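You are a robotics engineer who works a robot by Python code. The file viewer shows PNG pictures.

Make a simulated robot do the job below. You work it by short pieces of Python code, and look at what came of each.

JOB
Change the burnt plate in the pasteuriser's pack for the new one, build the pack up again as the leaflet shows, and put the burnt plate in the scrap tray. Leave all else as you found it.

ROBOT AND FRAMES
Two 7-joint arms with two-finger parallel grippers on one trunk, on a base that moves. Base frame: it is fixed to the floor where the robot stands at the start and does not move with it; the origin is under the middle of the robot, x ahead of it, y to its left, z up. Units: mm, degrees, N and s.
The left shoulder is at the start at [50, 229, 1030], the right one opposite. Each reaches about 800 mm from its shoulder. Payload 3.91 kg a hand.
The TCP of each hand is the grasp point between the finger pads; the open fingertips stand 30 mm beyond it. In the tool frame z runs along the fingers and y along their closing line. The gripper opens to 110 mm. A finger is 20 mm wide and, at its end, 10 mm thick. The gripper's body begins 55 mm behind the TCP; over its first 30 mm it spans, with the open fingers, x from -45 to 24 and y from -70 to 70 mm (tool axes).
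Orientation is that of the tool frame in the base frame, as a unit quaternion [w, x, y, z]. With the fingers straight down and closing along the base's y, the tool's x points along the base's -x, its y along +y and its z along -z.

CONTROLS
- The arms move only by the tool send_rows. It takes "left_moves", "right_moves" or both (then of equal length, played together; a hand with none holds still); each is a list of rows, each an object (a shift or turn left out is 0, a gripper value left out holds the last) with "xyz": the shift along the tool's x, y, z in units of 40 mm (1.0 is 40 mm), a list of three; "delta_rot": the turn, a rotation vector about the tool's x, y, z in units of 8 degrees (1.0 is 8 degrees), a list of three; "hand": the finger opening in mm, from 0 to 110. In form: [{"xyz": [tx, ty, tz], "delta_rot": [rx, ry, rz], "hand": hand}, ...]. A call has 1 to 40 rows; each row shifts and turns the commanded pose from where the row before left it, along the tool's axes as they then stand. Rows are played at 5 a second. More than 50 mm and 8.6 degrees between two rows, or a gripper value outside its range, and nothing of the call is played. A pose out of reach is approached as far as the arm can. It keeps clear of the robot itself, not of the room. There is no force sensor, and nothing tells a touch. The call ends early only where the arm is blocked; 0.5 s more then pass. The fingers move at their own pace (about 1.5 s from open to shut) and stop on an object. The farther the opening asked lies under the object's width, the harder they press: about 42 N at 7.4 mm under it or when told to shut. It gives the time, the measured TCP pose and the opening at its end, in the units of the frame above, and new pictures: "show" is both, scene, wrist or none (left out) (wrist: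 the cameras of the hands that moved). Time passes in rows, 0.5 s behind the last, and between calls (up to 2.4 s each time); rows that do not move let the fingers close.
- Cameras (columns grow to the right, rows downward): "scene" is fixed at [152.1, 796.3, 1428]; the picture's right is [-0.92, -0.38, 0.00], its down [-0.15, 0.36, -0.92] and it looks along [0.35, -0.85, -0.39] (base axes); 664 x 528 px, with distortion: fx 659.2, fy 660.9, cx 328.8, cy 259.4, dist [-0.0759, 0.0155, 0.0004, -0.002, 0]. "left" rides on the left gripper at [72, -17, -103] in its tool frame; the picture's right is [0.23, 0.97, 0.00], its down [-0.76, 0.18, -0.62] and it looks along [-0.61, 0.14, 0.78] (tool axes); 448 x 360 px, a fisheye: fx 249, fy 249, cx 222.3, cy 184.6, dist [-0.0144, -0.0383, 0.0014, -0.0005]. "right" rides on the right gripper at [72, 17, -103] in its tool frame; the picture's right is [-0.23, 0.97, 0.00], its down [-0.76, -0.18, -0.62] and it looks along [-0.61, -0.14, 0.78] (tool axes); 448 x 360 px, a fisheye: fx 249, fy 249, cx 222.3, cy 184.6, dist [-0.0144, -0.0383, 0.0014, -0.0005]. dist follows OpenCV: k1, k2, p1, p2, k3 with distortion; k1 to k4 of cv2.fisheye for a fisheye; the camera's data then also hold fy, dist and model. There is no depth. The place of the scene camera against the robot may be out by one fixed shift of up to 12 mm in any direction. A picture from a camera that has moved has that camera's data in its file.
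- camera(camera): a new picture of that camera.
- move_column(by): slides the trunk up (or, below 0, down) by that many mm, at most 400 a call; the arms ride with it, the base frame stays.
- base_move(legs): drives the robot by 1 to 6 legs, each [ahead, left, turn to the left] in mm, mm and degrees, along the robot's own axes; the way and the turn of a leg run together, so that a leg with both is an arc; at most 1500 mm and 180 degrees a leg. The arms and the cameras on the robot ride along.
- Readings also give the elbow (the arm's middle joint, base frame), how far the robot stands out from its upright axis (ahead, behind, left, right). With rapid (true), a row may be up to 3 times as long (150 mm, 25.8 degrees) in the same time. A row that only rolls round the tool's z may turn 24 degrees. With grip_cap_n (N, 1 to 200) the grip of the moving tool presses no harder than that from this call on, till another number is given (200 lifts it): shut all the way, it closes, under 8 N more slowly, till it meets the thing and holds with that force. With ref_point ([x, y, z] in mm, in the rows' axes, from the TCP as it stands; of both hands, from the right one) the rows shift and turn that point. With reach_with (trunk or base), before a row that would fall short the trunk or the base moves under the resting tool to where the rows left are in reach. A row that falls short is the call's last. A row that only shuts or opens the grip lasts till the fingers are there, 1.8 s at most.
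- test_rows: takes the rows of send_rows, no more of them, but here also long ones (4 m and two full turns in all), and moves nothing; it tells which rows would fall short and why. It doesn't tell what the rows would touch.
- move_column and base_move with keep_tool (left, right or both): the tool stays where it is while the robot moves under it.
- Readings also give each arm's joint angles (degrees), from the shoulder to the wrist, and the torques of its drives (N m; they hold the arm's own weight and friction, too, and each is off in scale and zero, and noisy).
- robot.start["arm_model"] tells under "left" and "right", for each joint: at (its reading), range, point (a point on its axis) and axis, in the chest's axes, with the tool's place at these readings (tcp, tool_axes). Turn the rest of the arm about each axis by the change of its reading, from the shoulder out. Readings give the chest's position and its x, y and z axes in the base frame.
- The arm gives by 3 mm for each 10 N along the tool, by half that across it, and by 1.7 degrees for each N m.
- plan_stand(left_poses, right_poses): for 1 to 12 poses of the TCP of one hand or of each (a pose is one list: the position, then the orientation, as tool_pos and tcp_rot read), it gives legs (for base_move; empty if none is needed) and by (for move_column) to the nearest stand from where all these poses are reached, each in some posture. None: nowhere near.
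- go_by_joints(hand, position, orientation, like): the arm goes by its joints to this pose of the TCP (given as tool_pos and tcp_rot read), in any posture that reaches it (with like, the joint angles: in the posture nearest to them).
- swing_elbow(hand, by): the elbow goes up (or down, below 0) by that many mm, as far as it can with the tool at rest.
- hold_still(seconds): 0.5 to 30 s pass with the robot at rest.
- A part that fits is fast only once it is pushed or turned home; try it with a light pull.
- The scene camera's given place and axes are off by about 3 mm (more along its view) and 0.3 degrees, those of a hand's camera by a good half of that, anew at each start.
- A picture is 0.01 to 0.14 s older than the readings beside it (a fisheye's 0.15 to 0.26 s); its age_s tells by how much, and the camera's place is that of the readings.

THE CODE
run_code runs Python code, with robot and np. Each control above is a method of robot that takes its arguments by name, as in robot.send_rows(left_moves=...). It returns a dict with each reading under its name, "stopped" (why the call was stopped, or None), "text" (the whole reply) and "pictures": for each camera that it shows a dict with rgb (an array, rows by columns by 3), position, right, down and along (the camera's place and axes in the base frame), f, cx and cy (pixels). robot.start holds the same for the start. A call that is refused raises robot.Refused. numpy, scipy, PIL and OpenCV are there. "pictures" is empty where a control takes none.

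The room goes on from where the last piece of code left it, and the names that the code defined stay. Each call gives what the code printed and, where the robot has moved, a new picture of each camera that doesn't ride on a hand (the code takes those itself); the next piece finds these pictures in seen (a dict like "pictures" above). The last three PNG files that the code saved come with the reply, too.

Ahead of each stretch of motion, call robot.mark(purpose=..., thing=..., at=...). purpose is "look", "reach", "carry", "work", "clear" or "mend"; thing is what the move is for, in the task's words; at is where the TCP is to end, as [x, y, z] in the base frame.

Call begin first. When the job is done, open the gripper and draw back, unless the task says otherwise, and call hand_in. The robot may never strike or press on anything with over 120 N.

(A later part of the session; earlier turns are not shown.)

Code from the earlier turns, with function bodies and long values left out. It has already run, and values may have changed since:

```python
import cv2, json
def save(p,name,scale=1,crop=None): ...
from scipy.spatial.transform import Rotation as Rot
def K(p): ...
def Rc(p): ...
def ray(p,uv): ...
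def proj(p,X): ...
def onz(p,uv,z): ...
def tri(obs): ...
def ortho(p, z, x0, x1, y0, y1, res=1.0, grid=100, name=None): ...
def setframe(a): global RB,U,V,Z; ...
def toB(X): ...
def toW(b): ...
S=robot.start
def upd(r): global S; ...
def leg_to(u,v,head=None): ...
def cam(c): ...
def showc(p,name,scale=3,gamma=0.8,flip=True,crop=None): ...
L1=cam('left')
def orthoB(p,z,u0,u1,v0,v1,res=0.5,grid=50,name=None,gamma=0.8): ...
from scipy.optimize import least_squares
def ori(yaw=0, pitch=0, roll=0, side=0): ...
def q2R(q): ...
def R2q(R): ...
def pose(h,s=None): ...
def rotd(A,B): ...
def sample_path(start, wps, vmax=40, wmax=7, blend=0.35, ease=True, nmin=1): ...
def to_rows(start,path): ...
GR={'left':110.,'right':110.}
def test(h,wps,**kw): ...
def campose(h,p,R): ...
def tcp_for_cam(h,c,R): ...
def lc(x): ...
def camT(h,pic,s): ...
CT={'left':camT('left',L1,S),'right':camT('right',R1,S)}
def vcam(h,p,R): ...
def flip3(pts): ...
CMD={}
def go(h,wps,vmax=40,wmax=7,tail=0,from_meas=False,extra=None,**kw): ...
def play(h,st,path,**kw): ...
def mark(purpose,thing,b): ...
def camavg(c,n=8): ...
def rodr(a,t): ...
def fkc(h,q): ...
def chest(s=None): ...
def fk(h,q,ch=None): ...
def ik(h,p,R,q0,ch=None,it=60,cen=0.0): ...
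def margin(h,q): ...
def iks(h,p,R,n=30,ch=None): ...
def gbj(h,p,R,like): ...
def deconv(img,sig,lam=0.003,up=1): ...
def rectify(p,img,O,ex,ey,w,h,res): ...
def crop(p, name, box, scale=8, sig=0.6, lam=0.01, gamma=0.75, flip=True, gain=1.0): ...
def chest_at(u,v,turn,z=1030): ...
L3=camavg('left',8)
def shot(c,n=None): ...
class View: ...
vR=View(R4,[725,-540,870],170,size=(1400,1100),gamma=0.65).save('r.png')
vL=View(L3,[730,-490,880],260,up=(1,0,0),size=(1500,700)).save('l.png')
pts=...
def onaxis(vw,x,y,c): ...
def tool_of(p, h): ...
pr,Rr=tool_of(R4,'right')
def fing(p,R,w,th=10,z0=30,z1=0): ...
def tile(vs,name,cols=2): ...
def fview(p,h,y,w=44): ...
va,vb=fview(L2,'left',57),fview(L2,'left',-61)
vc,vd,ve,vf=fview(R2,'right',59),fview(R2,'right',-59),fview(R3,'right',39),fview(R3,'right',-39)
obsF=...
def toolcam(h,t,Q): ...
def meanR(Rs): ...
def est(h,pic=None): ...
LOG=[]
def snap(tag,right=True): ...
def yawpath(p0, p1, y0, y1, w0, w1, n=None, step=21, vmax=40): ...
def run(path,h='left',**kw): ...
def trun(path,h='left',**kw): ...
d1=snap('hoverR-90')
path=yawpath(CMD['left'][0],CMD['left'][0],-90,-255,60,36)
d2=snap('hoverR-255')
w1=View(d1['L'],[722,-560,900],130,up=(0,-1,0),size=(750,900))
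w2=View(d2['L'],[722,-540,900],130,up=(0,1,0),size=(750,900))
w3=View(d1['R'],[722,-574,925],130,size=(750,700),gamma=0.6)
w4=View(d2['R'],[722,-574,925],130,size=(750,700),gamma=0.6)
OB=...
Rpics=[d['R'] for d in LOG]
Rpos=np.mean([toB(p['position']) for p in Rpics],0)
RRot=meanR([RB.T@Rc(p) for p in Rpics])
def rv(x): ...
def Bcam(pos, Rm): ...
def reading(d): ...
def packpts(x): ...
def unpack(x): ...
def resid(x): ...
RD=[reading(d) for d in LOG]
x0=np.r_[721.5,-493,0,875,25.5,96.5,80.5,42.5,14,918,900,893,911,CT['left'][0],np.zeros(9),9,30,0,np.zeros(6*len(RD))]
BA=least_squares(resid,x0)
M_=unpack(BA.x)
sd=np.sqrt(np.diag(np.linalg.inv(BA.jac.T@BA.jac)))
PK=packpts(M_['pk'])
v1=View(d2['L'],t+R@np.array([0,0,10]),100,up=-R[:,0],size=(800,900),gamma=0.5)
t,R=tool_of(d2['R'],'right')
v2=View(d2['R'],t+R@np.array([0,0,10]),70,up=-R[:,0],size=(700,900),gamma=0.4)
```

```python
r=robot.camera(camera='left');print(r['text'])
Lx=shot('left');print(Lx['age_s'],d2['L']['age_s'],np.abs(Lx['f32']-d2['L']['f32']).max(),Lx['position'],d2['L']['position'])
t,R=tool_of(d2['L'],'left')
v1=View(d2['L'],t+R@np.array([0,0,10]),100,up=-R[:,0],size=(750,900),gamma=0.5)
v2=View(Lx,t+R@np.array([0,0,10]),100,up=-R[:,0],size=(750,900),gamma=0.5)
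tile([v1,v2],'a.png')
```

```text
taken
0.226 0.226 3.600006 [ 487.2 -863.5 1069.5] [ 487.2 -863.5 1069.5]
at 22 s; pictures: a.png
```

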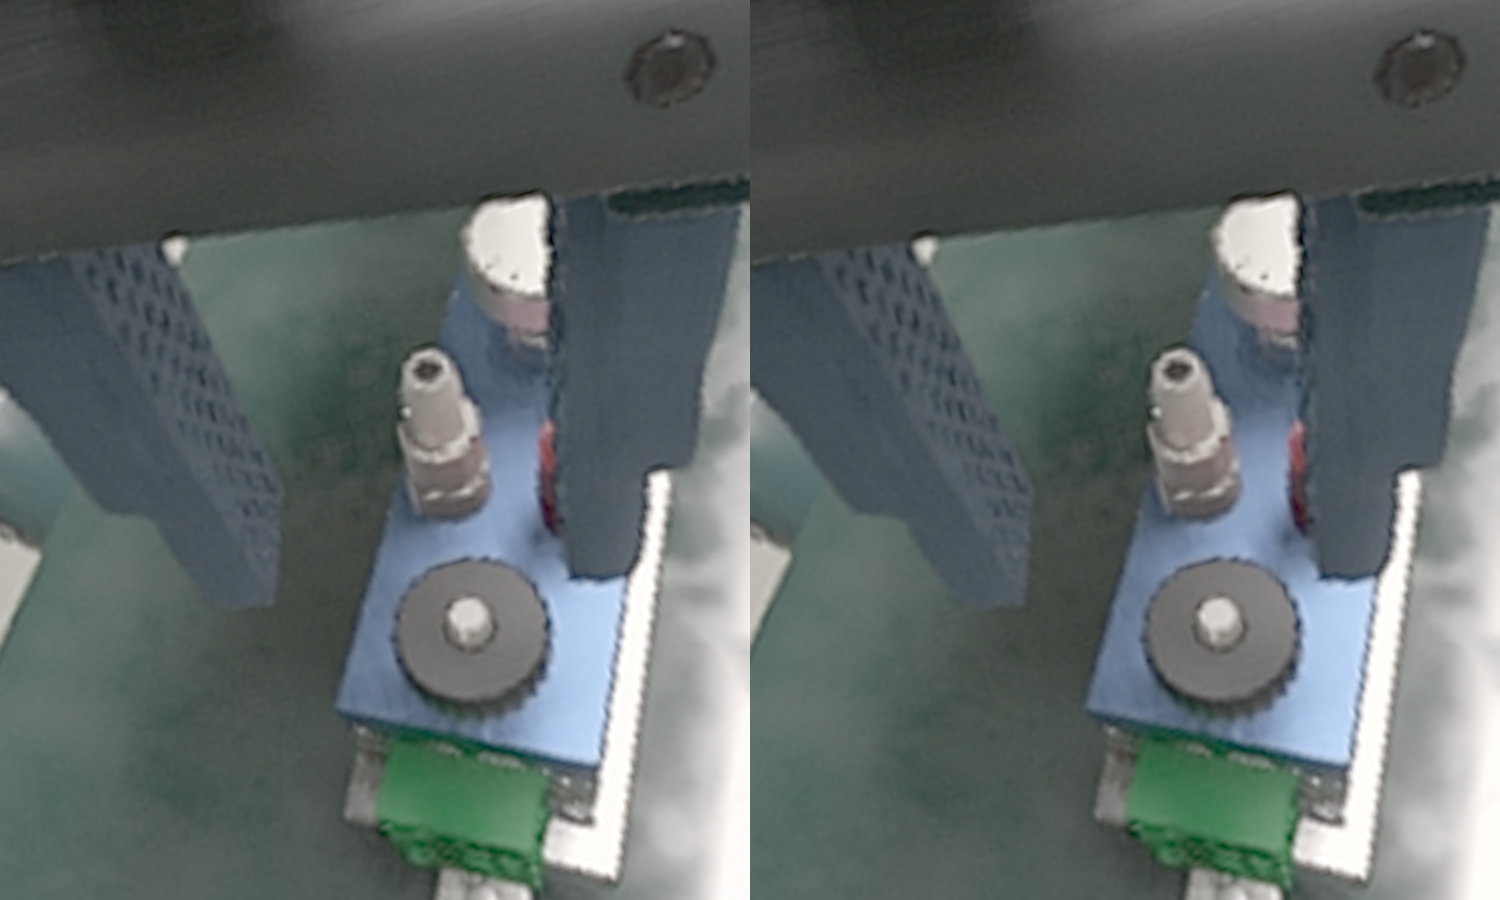

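```python
r=upd(robot.hold_still(seconds=0.5));print(r['left_grip_width'],pose('left')[0])
d3=snap('hoverR-255 settled');Lx=d3['L']
print(np.abs(Lx['f32']-d2['L']['f32']).max(),Lx['position'],d2['L']['position'],np.abs(d3['R']['f32']-d2['R']['f32']).max())
def reuse(v,p,**kw):  # same view geometry on another picture's pixels
    q=dict(v.p);q['dec']=p['dec'];return q
v2=View(reuse(w2,Lx),[722,-540,900],130,up=(0,1,0),size=(750,900))
tile([w2,v2],'a.png')
v4=View(reuse(w4,d3['R']),[722,-574,925],130,size=(750,700),gamma=0.6)
tile([w4,v4],'b.png')
```

```text
36.4 [ 721.23 -573.47  967.1 ]
222.79999 [ 487.1 -863.5 1069.5] [ 487.2 -863.5 1069.5] 72.25
at 22 s; pictures: scene, a.png, b.png
```

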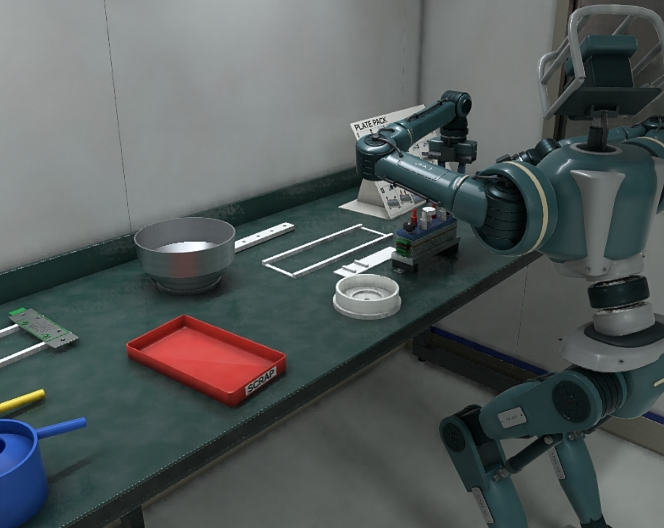

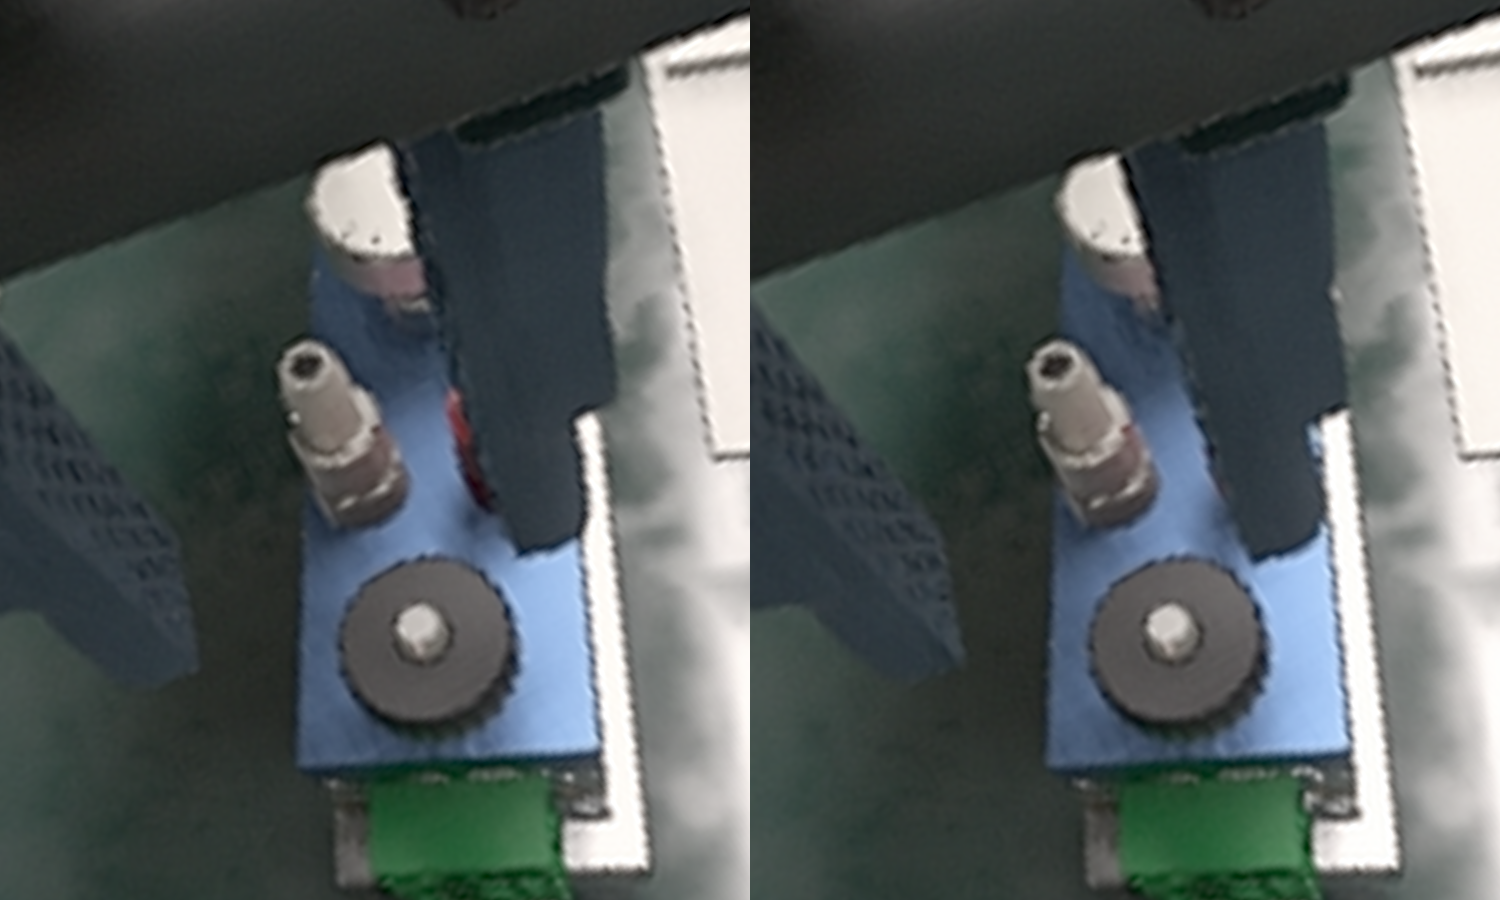

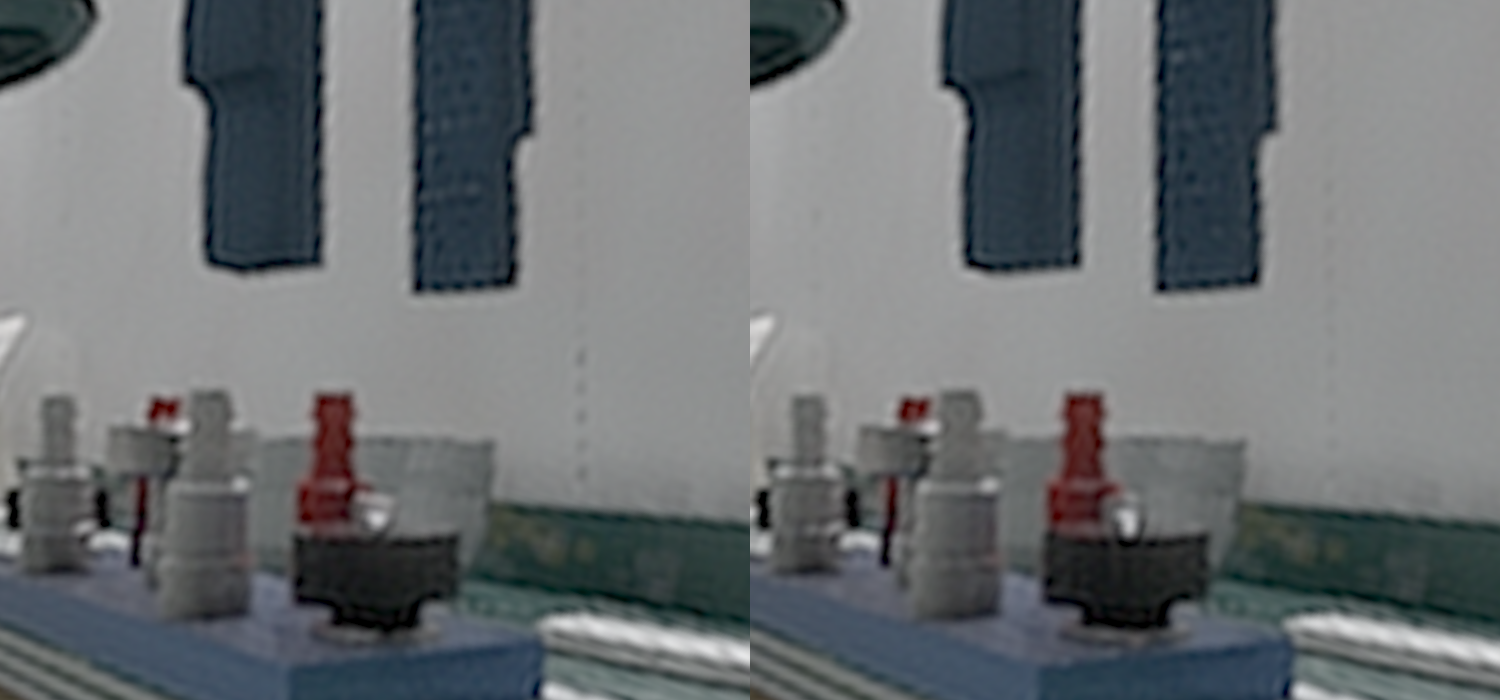

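```python
OB=[o for o in OB if not (o[0]==2 and not isinstance(o[2],str))]
OB+=[(2,'L',('f',1,1),w2.uv(215,662)),(2,'L',('f',1,-1),w2.uv(503,562)),(2,'R',('f',1,1),w4.uv(332,266)),(2,'R',('f',-1,-1),w4.uv(405,294))]
def unpack(x):
    return dict(pk=x[:13],t=x[13:16],Q=rv(x[16:19])@CT['left'][1],rp=Rpos+x[19:22],rR=rv(x[22:25])@RRot,a=x[25],zt=x[26],g=x[27],w1=x[28:30],e=x[30:].reshape(-1,6))
def resid(x):
    m=unpack(x);D=packpts(m['pk']);out=[]
    tp=[(RD[i][0]+m['e'][i,:3],rv(m['e'][i,3:])@RD[i][1]) for i in range(len(RD))]
    cams=[Bcam(p+R@m['t'],R@m['Q']) for p,R in tp];cR=Bcam(m['rp'],m['rR'])
    for i,c,k,uv in OB:
        w=LOG[i]['w'] if i!=1 else m['w1'][int(c=='L')]
        X=D[k] if isinstance(k,str) else tp[i][0]+tp[i][1]@np.array([k[1]*m['a'],k[2]*(w/2+m['g']),m['zt']])
        out+=list((proj(cams[i] if c=='L' else cR,toW(X))-uv)/0.35)
    out+=list((m['t']-CT['left'][0])/1.8)+list(x[16:19]/0.25)+list(x[19:22]/1.8)+list(x[22:25]/0.25)+[(x[26]-30)/3,x[27]/2]
    out+=list((m['e']/[.5,.5,.5,.15,.15,.15]).ravel())
    return np.array(out)
x0=np.r_[721.5,-493,0,875,25.5,96.5,80.5,42.5,14,918,900,893,911,CT['left'][0],np.zeros(9),9,30,0,63,63,np.zeros(6*len(RD))]
BA=least_squares(resid,x0)
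def report():
    global M_,PK
    M_=unpack(BA.x);sd=np.sqrt(np.diag(np.linalg.inv(BA.jac.T@BA.jac)))
    print('pack',M_['pk'],'\n',sd[:13]);print('t',M_['t'],BA.x[16:19],'R',BA.x[19:25],'finger',BA.x[25:30],sd[13:28]);print(M_['e'])
    PK=packpts(M_['pk']);print(PK['nutR'],PK['nutL'])
    for i in range(len(RD)): print(RD[i][0]+M_['e'][i,:3]-LOG[i]['cmd'][0], rotd(LOG[i]['cmd'][1],rv(M_['e'][i,3:])@RD[i][1]))
    print('rms',np.sqrt(np.mean((BA.fun[:2*len(OB)]*0.35)**2)))
report()
for o,r_ in zip(OB,BA.fun[:2*len(OB)].reshape(-1,2)*0.35):
    if np.abs(r_).max()>0.6: print(o[:3],r_)
```

```text
pack [ 725.08 -489.46   -0.19  875.87   25.81   95.54   80.6    42.57   14.01
  920.27  900.45  893.66  912.66] 
 [0.37 0.47 0.15 1.33 0.15 0.42 0.37 0.26 0.12 1.28 1.3  1.31 1.33]
t [  69.17  -15.12 -102.28] [-0.38 -0.08  0.27] R [-0.83  0.32 -0.33  0.49  0.08 -0.25] finger [ 9.27 28.42  0.92 65.79 64.36] [0.49 0.4  1.25 0.13 0.16 0.1  1.03 1.15 1.26 0.12 0.16 0.16 0.1  1.23
 0.18]
[[ 0.22 -0.49  0.44  0.    0.01 -0.04]
 [-0.27  0.3  -0.06  0.04  0.04  0.08]
 [ 0.11  0.16 -0.36  0.    0.04  0.07]]
[ 724.82 -570.06  893.66] [ 725.34 -408.86  893.66]
[ 0.22 -0.49  0.44] [-0.    0.01  0.04]
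[ 0.91 -0.03 -1.07] [0.35 0.07 0.21]
[-0.15 -0.11 -1.27] [-0.29 -0.01  0.02]
rms 0.416077998796183
(0, 'R', 'cFR') [-0.7  -0.19]
(0, 'R', 'cNL') [0.2  0.68]
(0, 'L', 'cNL') [ 0.21 -1.11]
(0, 'R', 'rodR') [-0.36 -0.71]
(0, 'L', 'rodL') [0.44 0.63]
(0, 'L', ('f', 1, np.float64(1.0))) [-0.14 -1.17]
(0, 'L', ('f', -1, np.float64(-1.0))) [ 0.09 -1.63]
(1, 'L', ('f', -1, 1)) [0.17 0.99]
(1, 'L', ('f', 1, -1)) [0.06 0.9 ]
at 22 s; pictures: none, as the robot has not moved
```

```python
TL,QL=M_['t'].copy(),M_['Q'].copy();RCAM=Bcam(M_['rp'],M_['rR']);TIP=28.4
NR=PK['nutR'][:2].copy();NL=PK['nutL'][:2].copy()
def Lcam(p,R,pic):
    c=Bcam(p+R@TL,R@QL);c['dec']=pic['dec'];c['f32']=pic['f32'];c['rgb']=pic['rgb'];return c
def Rcam(pic):
    c=dict(RCAM);c['dec']=pic['dec'];c['f32']=pic['f32'];c['rgb']=pic['rgb'];return c
def snap(tag,right=True):
    d=dict(tag=tag,L=shot('left'),S=S,cmd=CMD.get('left'),w=S['left_grip_width'])
    d['rd']=reading(d)
    if right: d['R']=shot('right');d['Rc']=Rcam(d['R'])
    d['Lc']=Lcam(*d['rd'],d['L'])
    if d['cmd'] is not None: print(tag,'read-cmd',d['rd'][0]-d['cmd'][0],rotd(d['cmd'][1],d['rd'][1]),'w',d['w'],'tq',S['left_joint torques'])
    LOG.append(d);return d
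def circ(c,r,z,n=48): t=np.linspace(0,2*np.pi,n+1);return np.c_[c[0]+r*np.cos(t),c[1]+r*np.sin(t),np.full(n+1,z)]
def pads(v,p,R,w,col=(0,255,255)):
    for s in (1,-1): v.line([p+R@np.array([x,s*(w/2+0.9),z]) for x,z in ((-9.3,10),(-9.3,TIP),(9.3,TIP),(9.3,10))],col)
    return v
def line(p0,p1,R0_,R1_=None,w=None,vmax=40,wmax=8,n=None):
    p0=np.array(p0,float);p1=np.array(p1,float);R1_=R0_ if R1_ is None else R1_
    a=rotd(R0_,R1_)
    n=n or int(np.ceil(max(np.linalg.norm(a)/wmax,np.linalg.norm(p1-p0)/vmax)+1.2))
    wt=np.ones(n)
    if n>=3:wt[0]=0.5;wt[-1]=0.3
    return [(p0+(p1-p0)*t,R0_@rv(a*t),w) for t in np.cumsum(wt)/wt.sum()]
def yawpath(p0,p1,y0,y1,w=None,step=21,vmax=40,n=None):
    p0=np.array(p0,float);p1=np.array(p1,float)
    n=n or int(np.ceil(max(abs(y1-y0)/step,np.linalg.norm(p1-p0)/vmax)+1.2))
    wt=np.ones(n)
    if n>=3:wt[0]=0.5;wt[-1]=0.3
    return [(p0+(p1-p0)*t,ori(y0+(y1-y0)*t),w) for t in np.cumsum(wt)/wt.sum()]
def play(h,st,path,**kw):
    rows=to_rows(st,path)
    for i in range(0,len(rows),40):
        r=upd(robot.send_rows(**{h+'_moves':rows[i:i+40]},**kw))
        if r['stopped']: print(r['text']);CMD.pop(h,None);return r
    ws=[x[2] for x in path if x[2] is not None]
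    if ws: GR[h]=ws[-1]
    p,R=pose(h)
    print(h,'rows',len(rows),'t',r['time'],'at',p,'err',p-path[-1][0],'rot',rotd(path[-1][1],R),'grip',r[h+'_grip_width'],'j7',r[h+'_joint angles'][6])
    return r
np.set_printoptions(precision=1)
CMD['left']=(RD[2][0]+M_['e'][2,:3],rv(M_['e'][2,3:])@RD[2][1])
p0,Rq=CMD['left']
path=line(p0,[*NR,950],Rq,ori(-255),n=2)+line([*NR,950],[*NR,913],ori(-255),vmax=18)
run(path)
d=snap('at nutR')
def look2(d,c,z,wl=110,wr=110,name='a.png',up=None,draw=None,gam=0.65):
    R=d['rd'][1]
    a=View(d['Lc'],[*c,z],wl,up=-R[:,0] if up is None else up,size=(750,750),gamma=gam);b=View(d['Rc'],[*c,z],wr,size=(750,750),gamma=gam-0.05)
    if draw:
        draw(a);draw(b)
    tile([a,b],name);return a,b
def dr(v): v.line(circ(NR,14.2,893.7));pads(v,*d['rd'],d['w'])
a,b=look2(d,NR,893,draw=dr)
```

```text
left rows 6 t 24.0 at [ 725.5 -571.2  912.7] err [ 0.7 -1.2 -0.3] rot [0.3 0.1 0. ] grip 36.4 j7 -159.6
at nutR read-cmd [ 0.5 -1.   0.3] [0.3 0.1 0. ] w 36.4 tq [15.42, -0.67, 5.02, -0.87, -0.1, 0.12, 0.0]
at 24 s; pictures: scene, a.png
```

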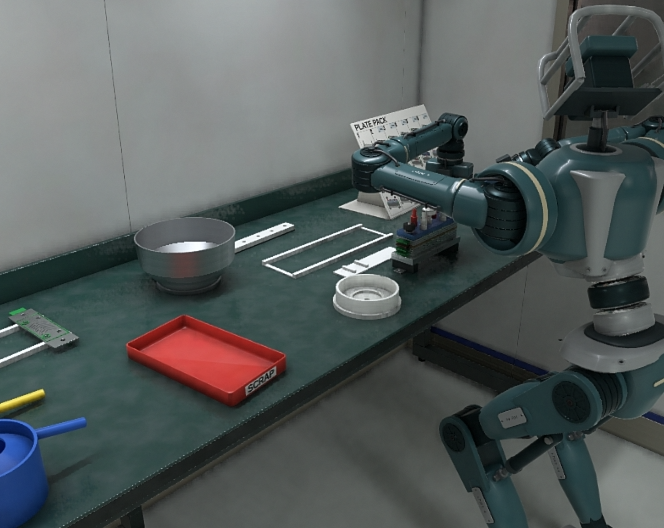

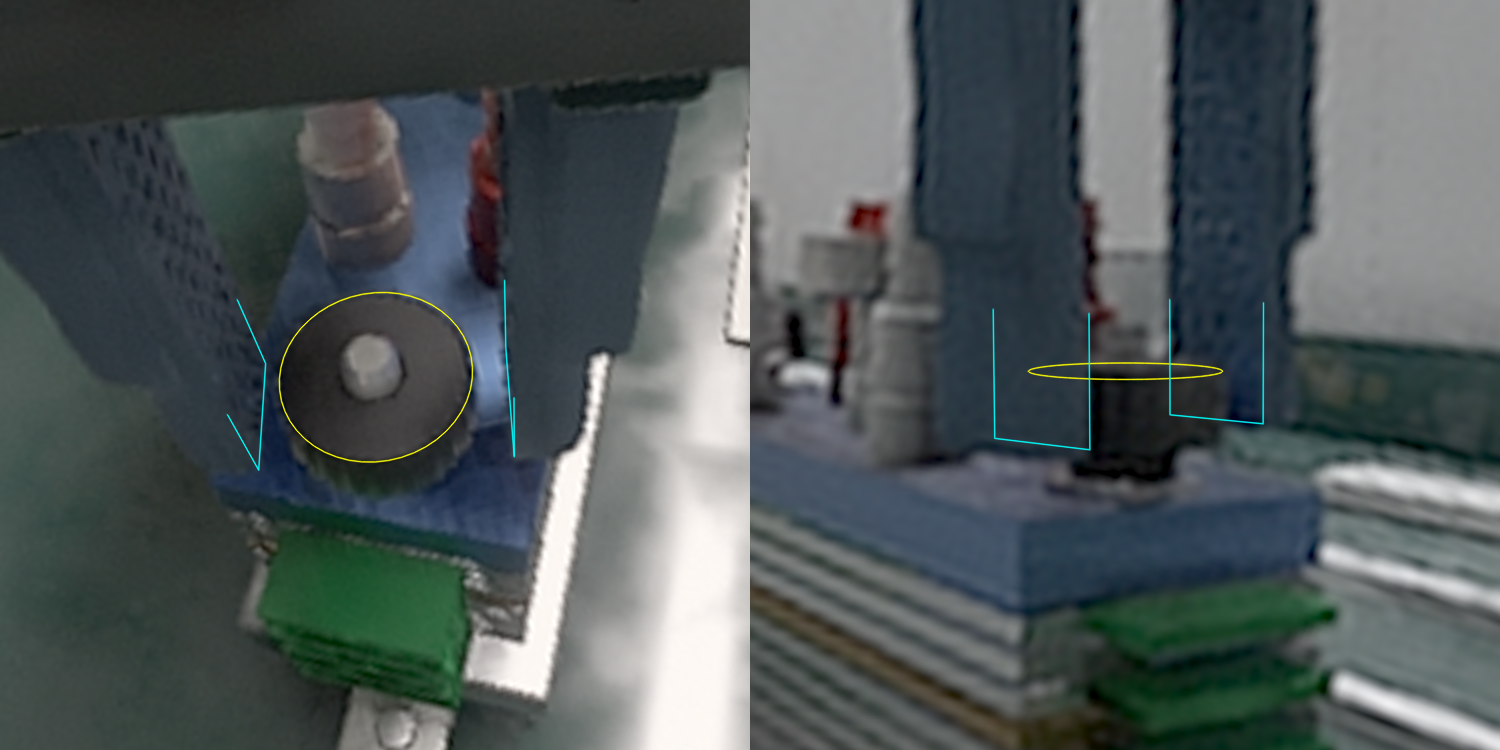

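```python
def rebase(d,f=0.8):
    # move my idea of the commanded pose toward the reading (free of contact only)
    p,R=CMD['left'];CMD['left']=(p+f*(d['rd'][0]-p),R@rv(f*rotd(R,d['rd'][1])))
rebase(d)
P0=np.array([*NR,913.])
mark('work','right nut, unscrew',P0)
run([(P0,ori(-255),None),(P0,ori(-255),0)])
dg=snap('gripped',right=False)
path=yawpath(P0,P0,-255,-235,n=2)+yawpath(P0,P0,-235,65)
run(path)
d=snap('turned 320')
def dr(v): v.line(circ(NR,14.2,893.7));pads(v,*d['rd'],d['w'])
a,b=look2(d,NR,893,draw=dr)
```

```text
left rows 2 t 24.7 at [ 725.  -568.7  912.4] err [ 0.2  1.3 -0.6] rot [0.3 0.1 0.1] grip 28.1 j7 -159.5
gripped read-cmd [-0.1 -0.1 -0.5] [0.2 0.2 0.2] w 28.1 tq [16.1, 0.23, 5.44, -1.1, -0.14, -0.21, 0.02]
left rows 18 t 28.7 at [ 723.4 -569.   914. ] err [-1.4  1.   1. ] rot [ 0.3 -0.   0. ] grip 28.1 j7 158.0
turned 320 read-cmd [-1.3  0.3  1.5] [ 0.2 -0.  -0.1] w 28.1 tq [14.84, -0.28, 4.1, -1.09, 0.19, -0.19, 0.08]
at 29 s; pictures: scene, a.png
```

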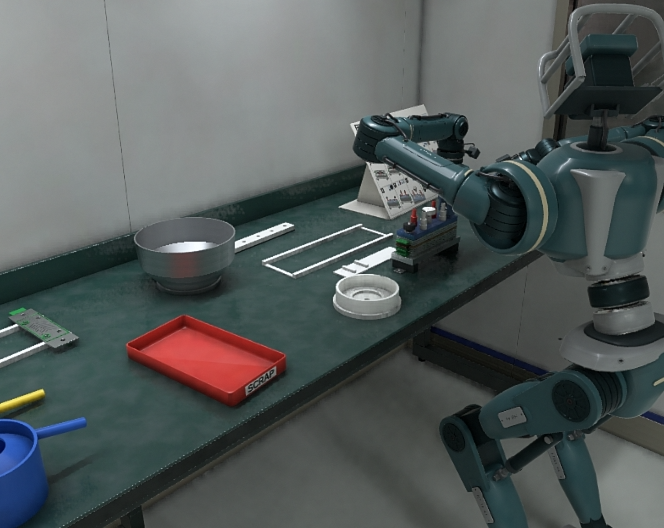

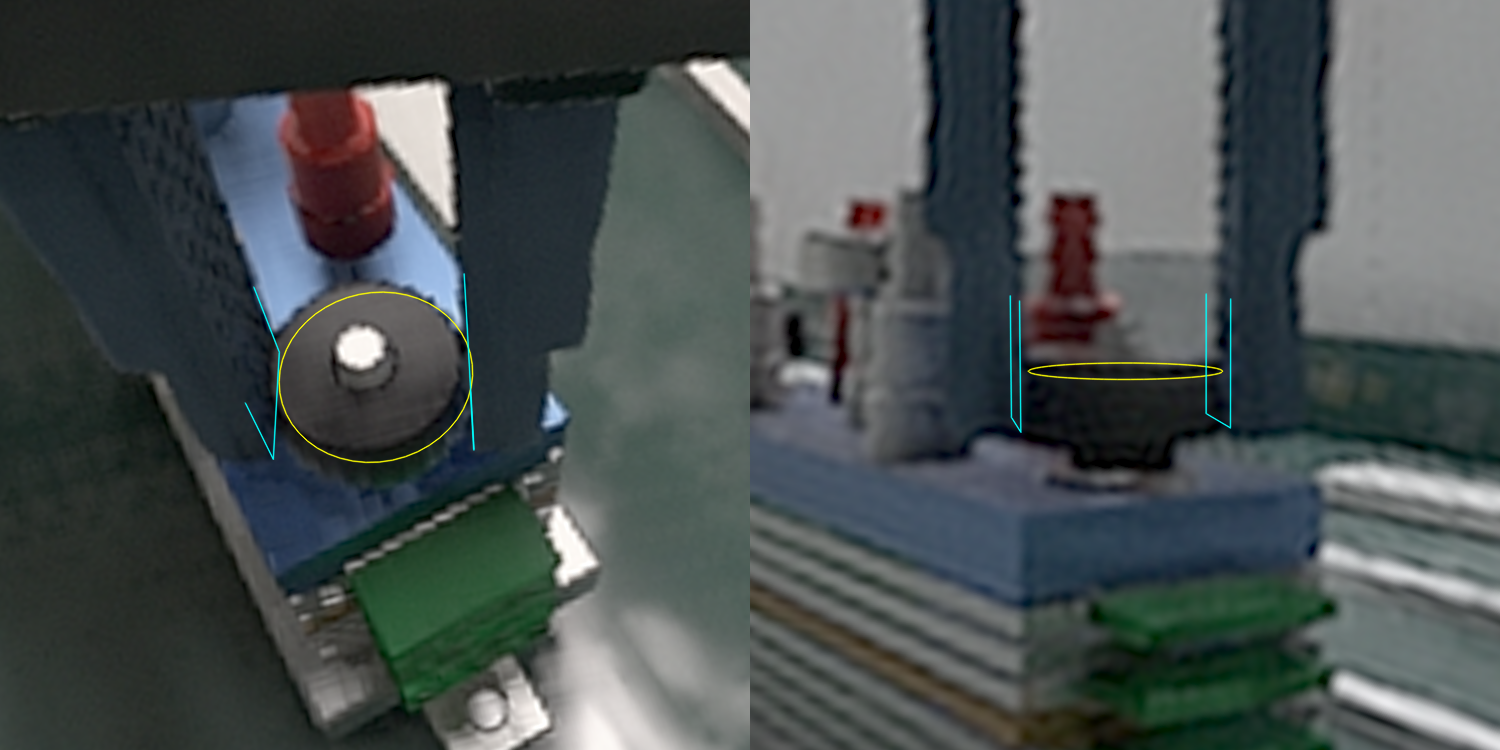

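```python
REF=LOG[0]['R']
def hull_mask(c,X):
    m=np.zeros((360,448),np.uint8);cv2.fillConvexPoly(m,cv2.convexHull(proj(c,toW(X)).astype(np.int32)),1);return m
MSK=hull_mask(RCAM,[[u,v,z] for u in (694,756) for v in (-400,-602) for z in (800,838)]);MSK[:3]=0
def gray(p):
    g=np.log(p['f32'].mean(2)+8).astype(np.float32);return g-cv2.GaussianBlur(g,(0,0),4)
def regR(pic):
    W=np.eye(2,3,dtype=np.float32)
    cc,W=cv2.findTransformECC(gray(REF),gray(pic),W,cv2.MOTION_TRANSLATION,(3,100,1e-6),MSK,1)
    return W[:,2],cc
def Rcam(pic):
    s,cc=regR(pic);c=dict(RCAM);c['cx']=RCAM['cx']+s[0];c['cy']=RCAM['cy']+s[1];c['shift']=s;c['cc']=cc
    for k in ('dec','f32','rgb'):c[k]=pic[k]
    return c
for x in LOG:
    if 'R' in x: x['Rc']=Rcam(x['R']);print(x['tag'],np.round(x['Rc']['shift'].astype(float),2).tolist(),round(x['Rc']['cc'],3),toB(x['R']['position']),x['S']['chest position'])
def zl(v,c,zs,r=18):
    d_=np.array(c[:2])-v.c[:2];d_/=np.linalg.norm(d_);n=np.array([d_[1],-d_[0]])
    for z in zs: v.line([[*(c[:2]-r*n),z],[*(c[:2]+r*n),z]],(255,255,0) if z%10==0 else (255,0,255))
    return v
vs=[View(x['Rc'],[*NR,888],55,size=(750,650),gamma=0.55) for x in (LOG[3],LOG[-1])]
for v in vs:
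    for z in (880,890,900): 
        q=v.px([*NR,z])[0];cv2.line(v.out,(0,int(q[1])),(60,int(q[1])),(255,255,0));cv2.line(v.out,(690,int(q[1])),(750,int(q[1])),(255,255,0))
vl=[View(x['Lc'],[*NR,893],45,up=-x['rd'][1][:,0],size=(750,650),gamma=0.55) for x in (LOG[-2],LOG[-1])]
tile(vs+vl,'a.png')
```

```text
start [-0.0, 0.0] 1.0 [ 594.8 -773.1  914.6] [120.9, -581.2, 1027.7]
hoverR-90 [0.05, 0.0] 0.982 [ 594.8 -773.1  914.5] [121.8, -581.2, 1026.6]
hoverR-255 [-0.02, -0.08] 0.975 [ 594.8 -773.1  914.5] [121.2, -580.8, 1027.3]
hoverR-255 settled [-0.05, -0.03] 0.973 [ 594.8 -773.1  914.5] [121.2, -580.8, 1027.3]
at nutR [-0.03, -0.12] 0.964 [ 594.8 -773.1  914.6] [121.5, -580.1, 1026.4]
turned 320 [0.2, 0.33] 0.943 [ 594.7 -773.3  914.3] [121.3, -580.6, 1029.6]
at 29 s; pictures: a.png
```

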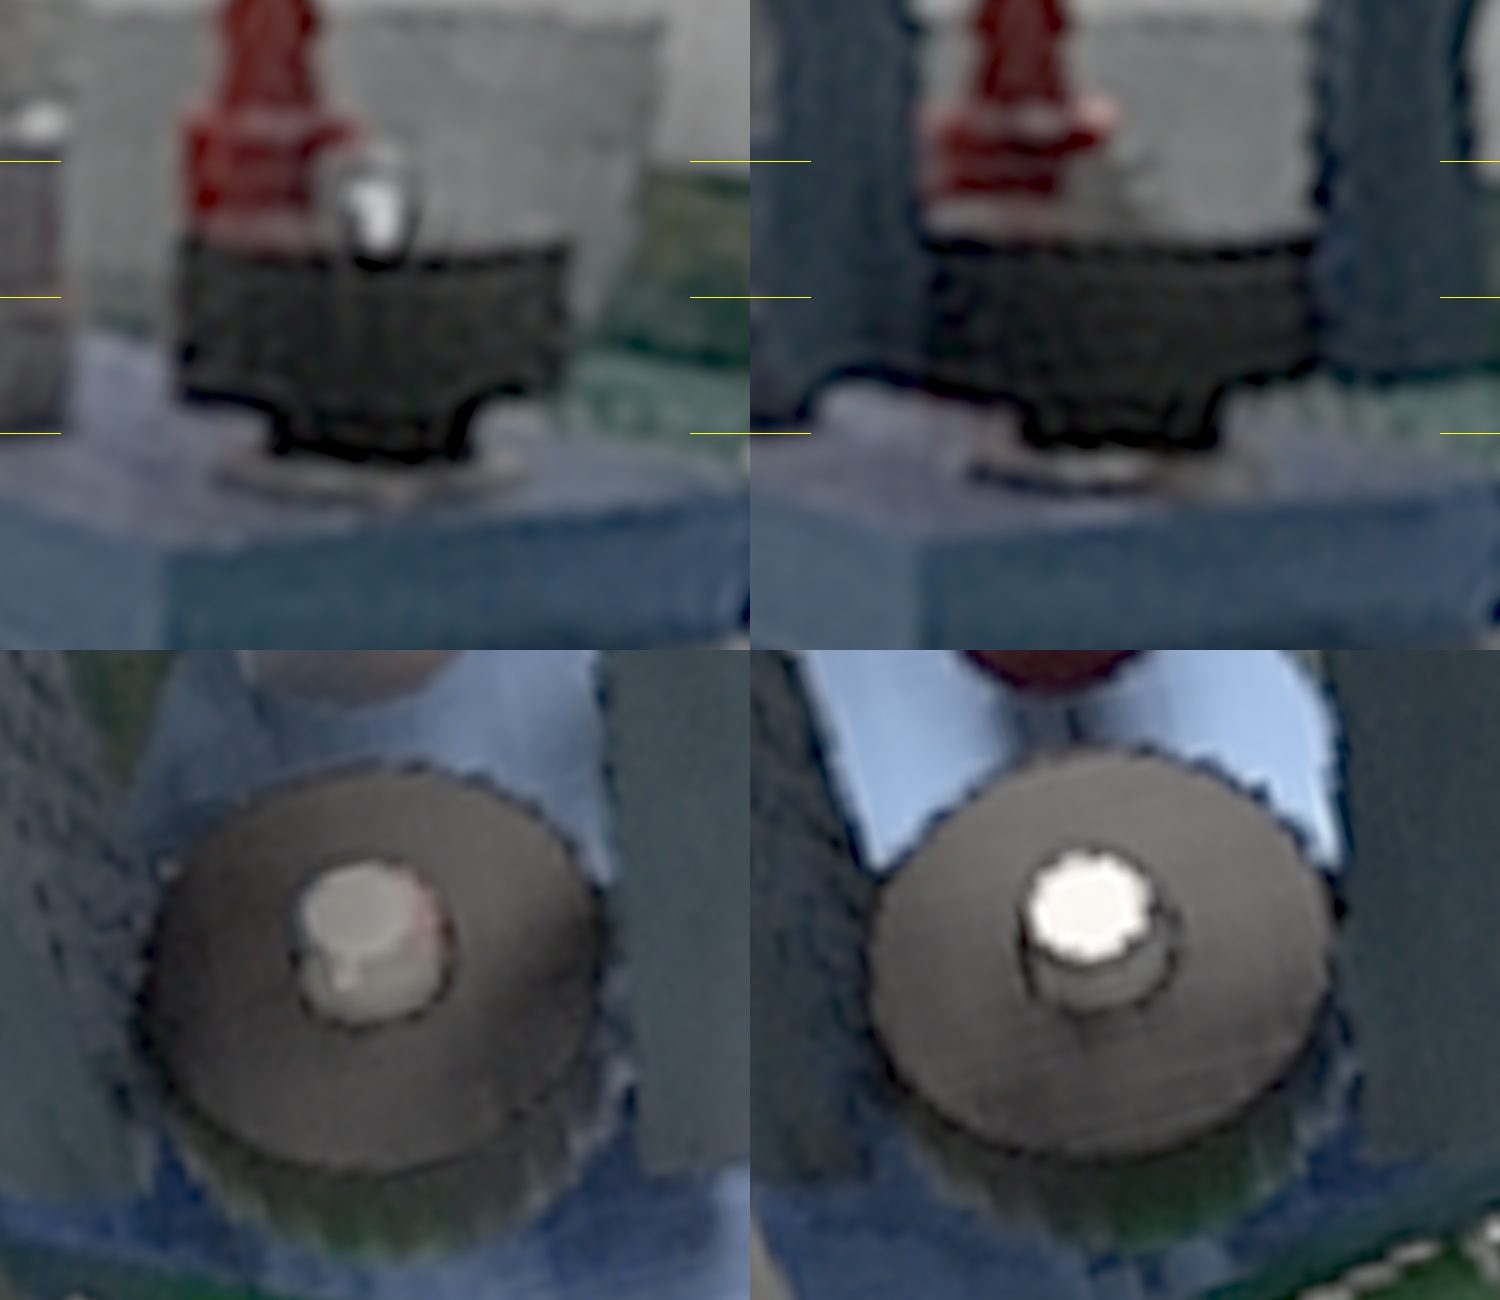

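```python
run(line(P0,P0+[0,0,5],ori(65),n=2))
d=snap('pull')
def nutview(ds,c,name='a.png',z=890):
    vs=[View(x['Rc'],[*c,z],60,size=(1500//len(ds),650),gamma=0.55) for x in ds]
    for v in vs:
        for z_ in (870,880,890,900,910):
            q=v.px([*c,z_])[0];cv2.line(v.out,(0,int(q[1])),(60,int(q[1])),(255,255,0));cv2.putText(v.out,str(z_),(62,int(q[1])+4),0,0.5,(255,255,0))
    tile(vs,name,len(ds))
nutview(LOG[-2:],NR)
```

```text
left rows 2 t 29.2 at [ 723.4 -569.   914. ] err [-1.4  1.  -4. ] rot [ 0.1  0.  -0.1] grip 28.1 j7 158.0
pull read-cmd [-1.3  0.3 -3.5] [ 0.1  0.  -0.1] w 28.1 tq [19.43, 2.02, 8.2, -2.39, -0.03, -0.25, -0.12]
at 29 s; pictures: scene, a.png
```

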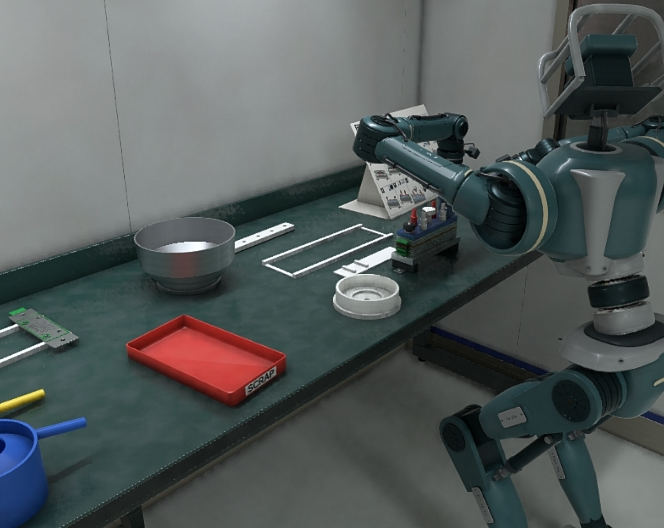

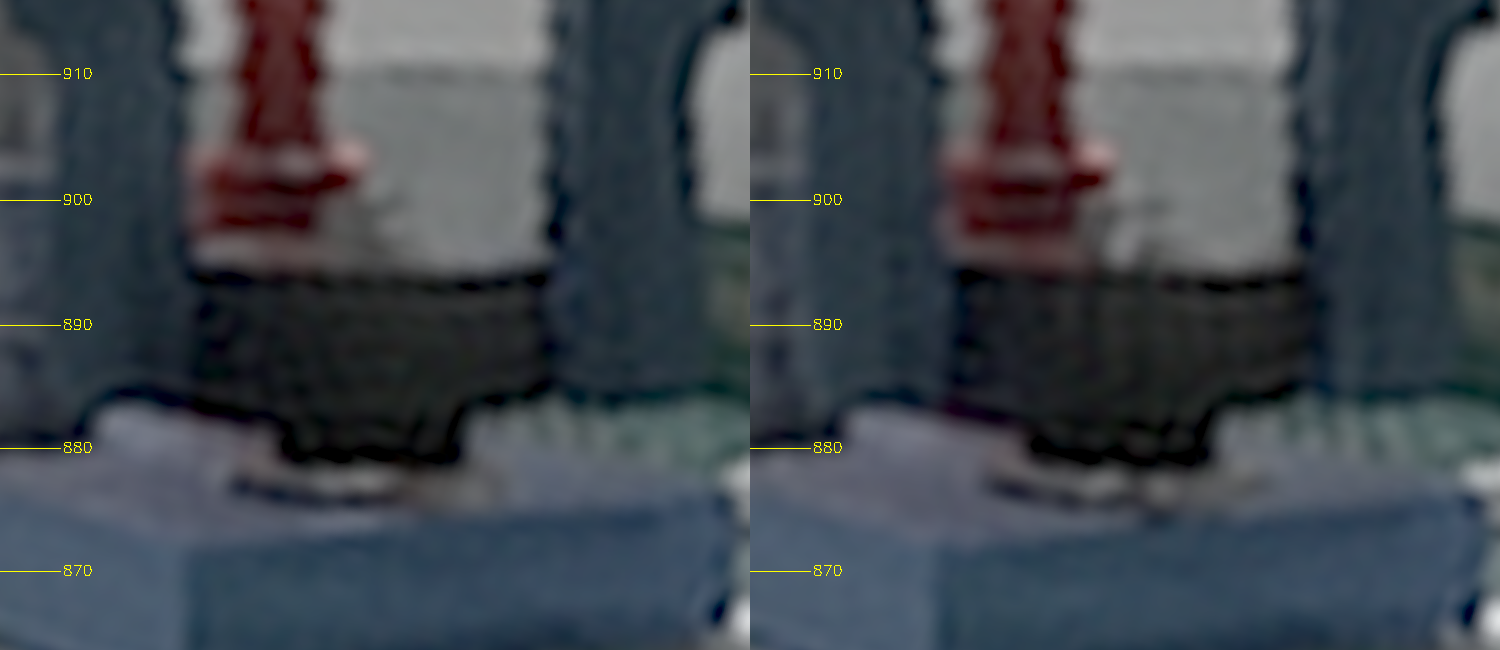

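```python
def jac(h,s):
    q=np.array(s[h+'_joint angles']);P_,R_,pts,ax=fkc(h,q);return np.r_[np.cross(ax,P_-pts).T/1000,ax.T]
def dforce(s1,s0,h='left'):
    dt=np.array(s1[h+'_joint torques'])-np.array(s0[h+'_joint torques']);J=jac(h,s1)
    F=np.linalg.lstsq(J[:3].T,dt,rcond=None)[0];return chest(s1)[1]@F
print('pull force',dforce(LOG[-1]['S'],LOG[-2]['S']))
def stroke(c,zg,ya,yb,yfrom,bias,w=35.5):
    Pg=np.array([*c,zg]);Pb=Pg+[0,0,bias]
    run([(Pg,ori(yfrom),w),(Pg,ori(yfrom),None)]+yawpath(Pg,Pg,yfrom,ya,step=23)+[(Pg,ori(ya),0)])
    s0=S
    if S['stopped']: return
    run([(Pb,ori(ya),None)]+yawpath(Pb,Pb,ya,yb,step=22))
    print('force',dforce(S,s0),'tq7',S['left_joint torques'][6])
stroke(NR,914,-261,73,65,3.5)
d=snap('stroke2')
nutview([LOG[-2],LOG[-1]],NR)
```

```text
pull force [ 1.3  2.3 13.7]
left rows 19 t 33.7 at [ 725.3 -570.1  913.5] err [ 0.5 -0.1 -0.5] rot [ 0.2 -0.  -0. ] grip 28.1 j7 -165.3
left rows 18 t 37.7 at [ 724.9 -569.4  915.3] err [ 0.1  0.6 -2.2] rot [ 0.2 -0.1 -0.1] grip 28.1 j7 165.5
force [ 2.5 -1.2  4.8] tq7 0.0
stroke2 read-cmd [ 0.2  1.1 -2.3] [ 0.1 -0.1 -0.2] w 28.1 tq [18.46, 0.58, 6.47, -2.82, -0.06, -0.03, 0.0]
at 38 s; pictures: scene, a.png
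```

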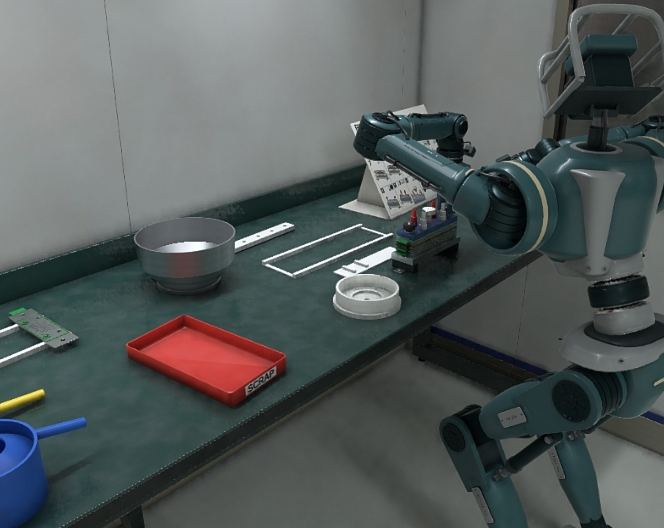

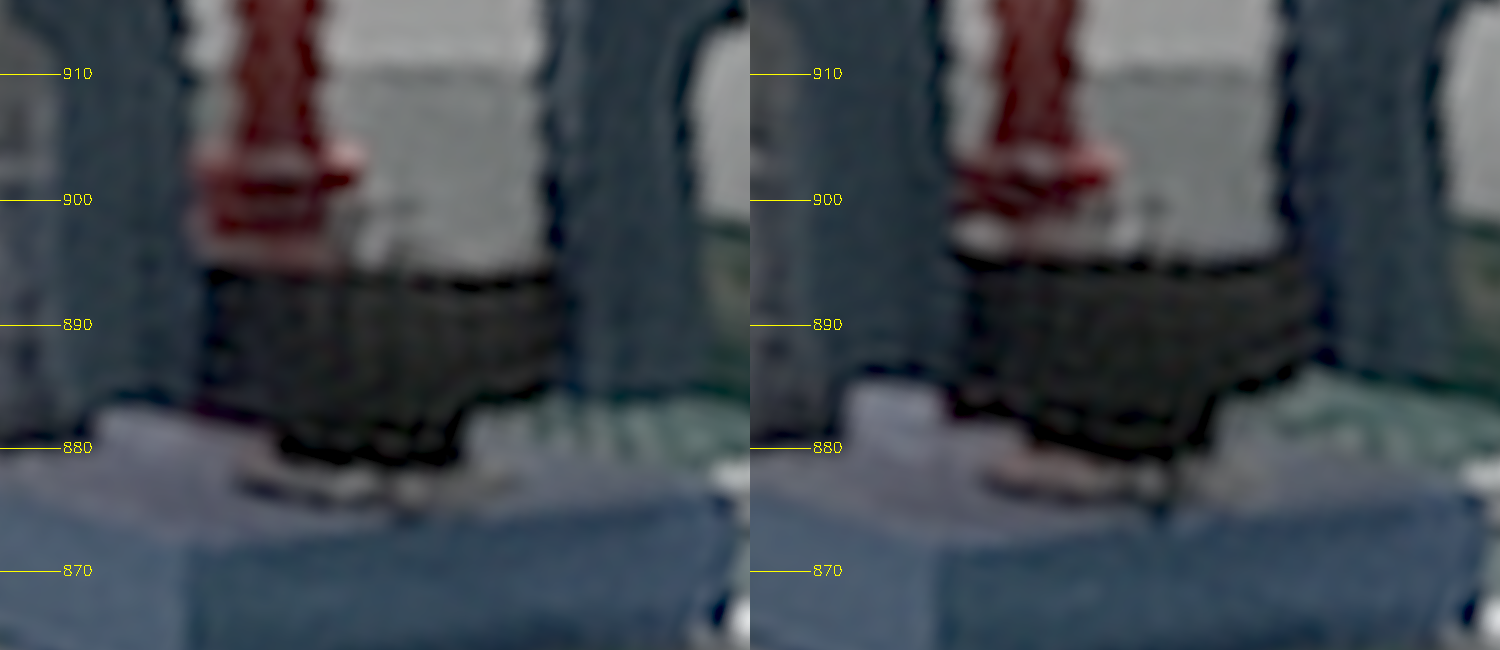

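```python
def nut_top(d,c,side=9):
    # height of the nut's top edge in the side picture (dark under light), near-side rim
    cam_=d['Rc'];C=toB(cam_['position']);h=np.array(c[:2])-C[:2];h/=np.linalg.norm(h);n=np.array([h[1],-h[0]])
    zs=np.arange(884,922,0.1);g=cam_['f32'].mean(2);pr=0
    for s in (side-2,side-1,side):
        uv=proj(cam_,toW(np.c_[np.tile(c[:2]+s*n,(len(zs),1)),zs])).astype(np.float32)
        pr=pr+cv2.remap(g,uv[:,:1],uv[:,1:],cv2.INTER_CUBIC)[:,0]
    dg=np.gradient(cv2.GaussianBlur(pr.reshape(-1,1),(0,0),6)[:,0]);return zs[np.argmax(dg)]
for x in LOG:
    if 'Rc' in x: print(x['tag'],round(nut_top(x,NR),1))
zg=915.2
for k in range(3):
    stroke(NR,zg,-261,73,73,4)
    d=snap('strokeR%d'%(k+3));zt_=nut_top(d,NR);print('nut top',zt_)
    if S['stopped'] or d['rd'][0][2]-d['cmd'][0][2]>-1.2: break
    zg+=1.1
nutview([LOG[-2],LOG[-1]],NR)
```

```text
start 893.6
hoverR-90 893.7
hoverR-255 893.8
hoverR-255 settled 893.9
at nutR 893.8
turned 320 894.6
pull 894.6
stroke2 895.8
left rows 19 t 42.1 at [ 724.6 -569.8  914.9] err [-0.3  0.3 -0.3] rot [ 0.1 -0.1 -0. ] grip 28.0 j7 -165.4
left rows 18 t 46.1 at [ 724.2 -570.1  915.5] err [-0.6 -0.  -3.7] rot [ 0.2  0.1 -0. ] grip 28.0 j7 165.2
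force [3.1 0.7 9.3] tq7 0.08
strokeR3 read-cmd [-0.5 -0.1 -3.3] [ 0.2  0.  -0.1] w 28.0 tq [19.7, 2.0, 7.5, -2.6, -0.15, 0.14, 0.08]
nut top 897.300000000003
left rows 19 t 50.5 at [ 724.2 -570.6  915.3] err [-0.6 -0.6 -1. ] rot [-0.2  0.   0. ] grip 28.2 j7 -165.5
left rows 18 t 54.5 at [ 724.2 -570.   917.1] err [-0.6  0.1 -3.2] rot [-0.2  0.1  0.2] grip 28.2 j7 164.4
force [ 5.1 -1.4  5.2] tq7 0.05
strokeR4 read-cmd [-0.4 -0.6 -2.9] [-0.1 -0.   0.2] w 28.2 tq [18.96, 2.78, 6.31, -3.71, -0.31, -0.33, 0.05]
nut top 898.3000000000033
left rows 19 t 58.9 at [ 724.2 -568.9  916.9] err [-0.6  1.1 -0.5] rot [ 0.1 -0.1  0.5] grip 28.4 j7 -166.0
left rows 18 t 63.0 at [ 725.5 -569.3  921.5] err [0.6 0.7 0.1] rot [-0.1 -0.1 -0.2] grip 28.4 j7 164.4
force [ 2.9 -1.  -1.7] tq7 -0.13
strokeR5 read-cmd [0.3 0.1 0.7] [-0.2 -0.1 -0.3] w 28.4 tq [15.01, 0.34, 5.21, -1.9, -0.15, 0.08, -0.13]
nut top 902.1000000000041
at 63 s; pictures: scene, a.png
```

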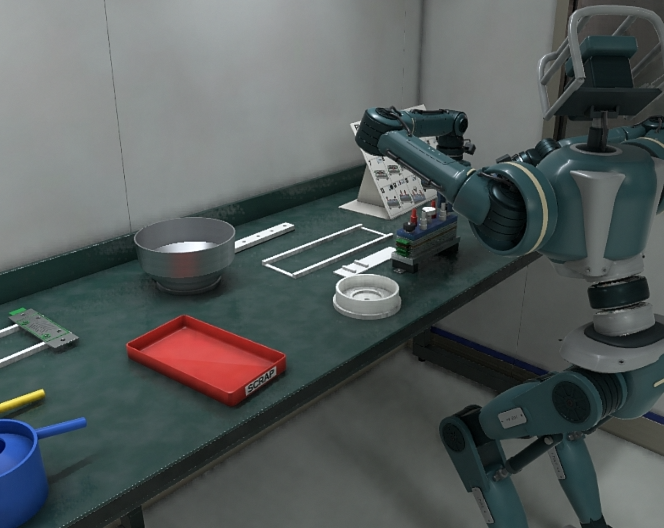

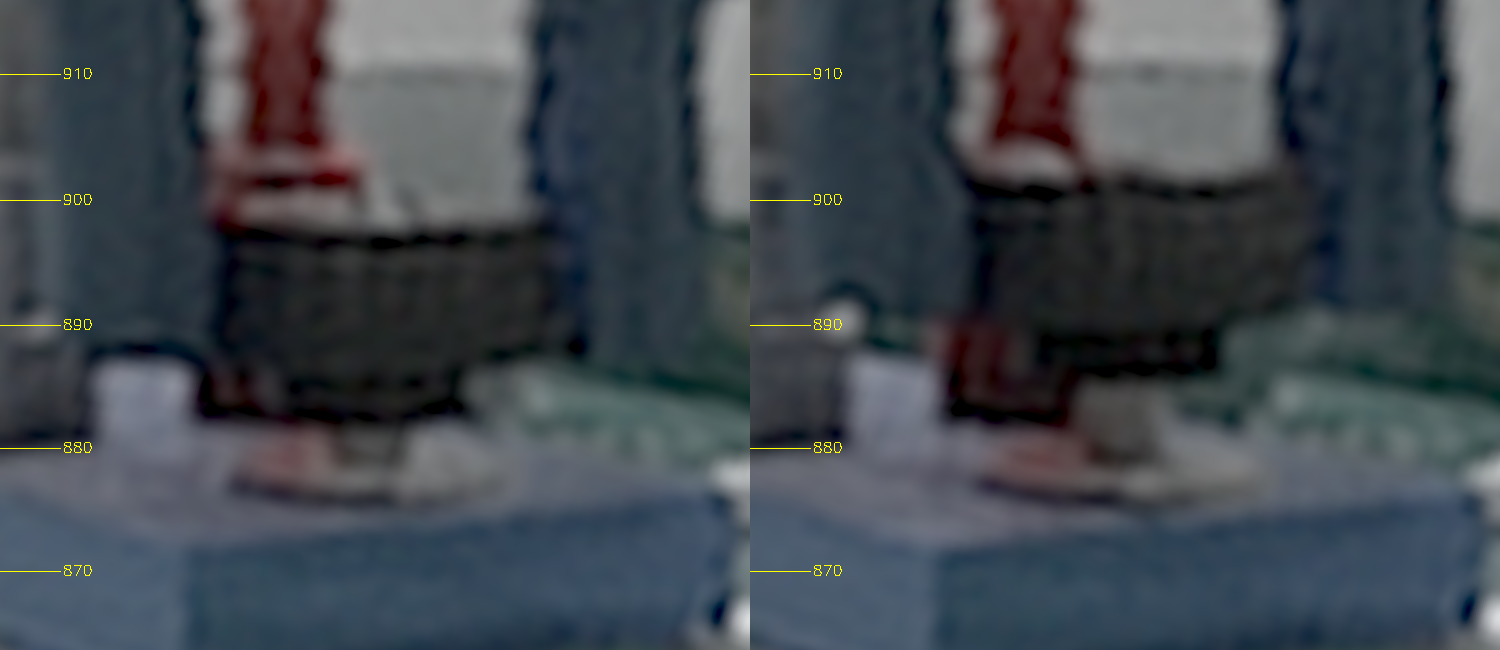

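```python
for i in range(3):
    LOG[i]['rd']=(RD[i][0]+M_['e'][i,:3],rv(M_['e'][i,3:])@RD[i][1]);LOG[i]['Lc']=Lcam(*LOG[i]['rd'],LOG[i]['L'])
x1=View(LOG[0]['Lc'],[850,-400,790],480,up=(1,0,0),size=(1500,600),gamma=0.9).save('a.png')
x2=View(LOG[1]['Lc'],[880,-520,790],330,up=(0,-1,0),size=(750,750),gamma=0.9)
x3=View(LOG[2]['Lc'],[880,-400,790],420,up=(0,1,0),size=(750,750),gamma=0.9)
tile([x2,x3],'b.png')
x4=View(LOG[0]['Rc'],[930,-500,790],300,size=(1500,500)).save('c.png')
```

```text
at 63 s; pictures: a.png, b.png, c.png
```

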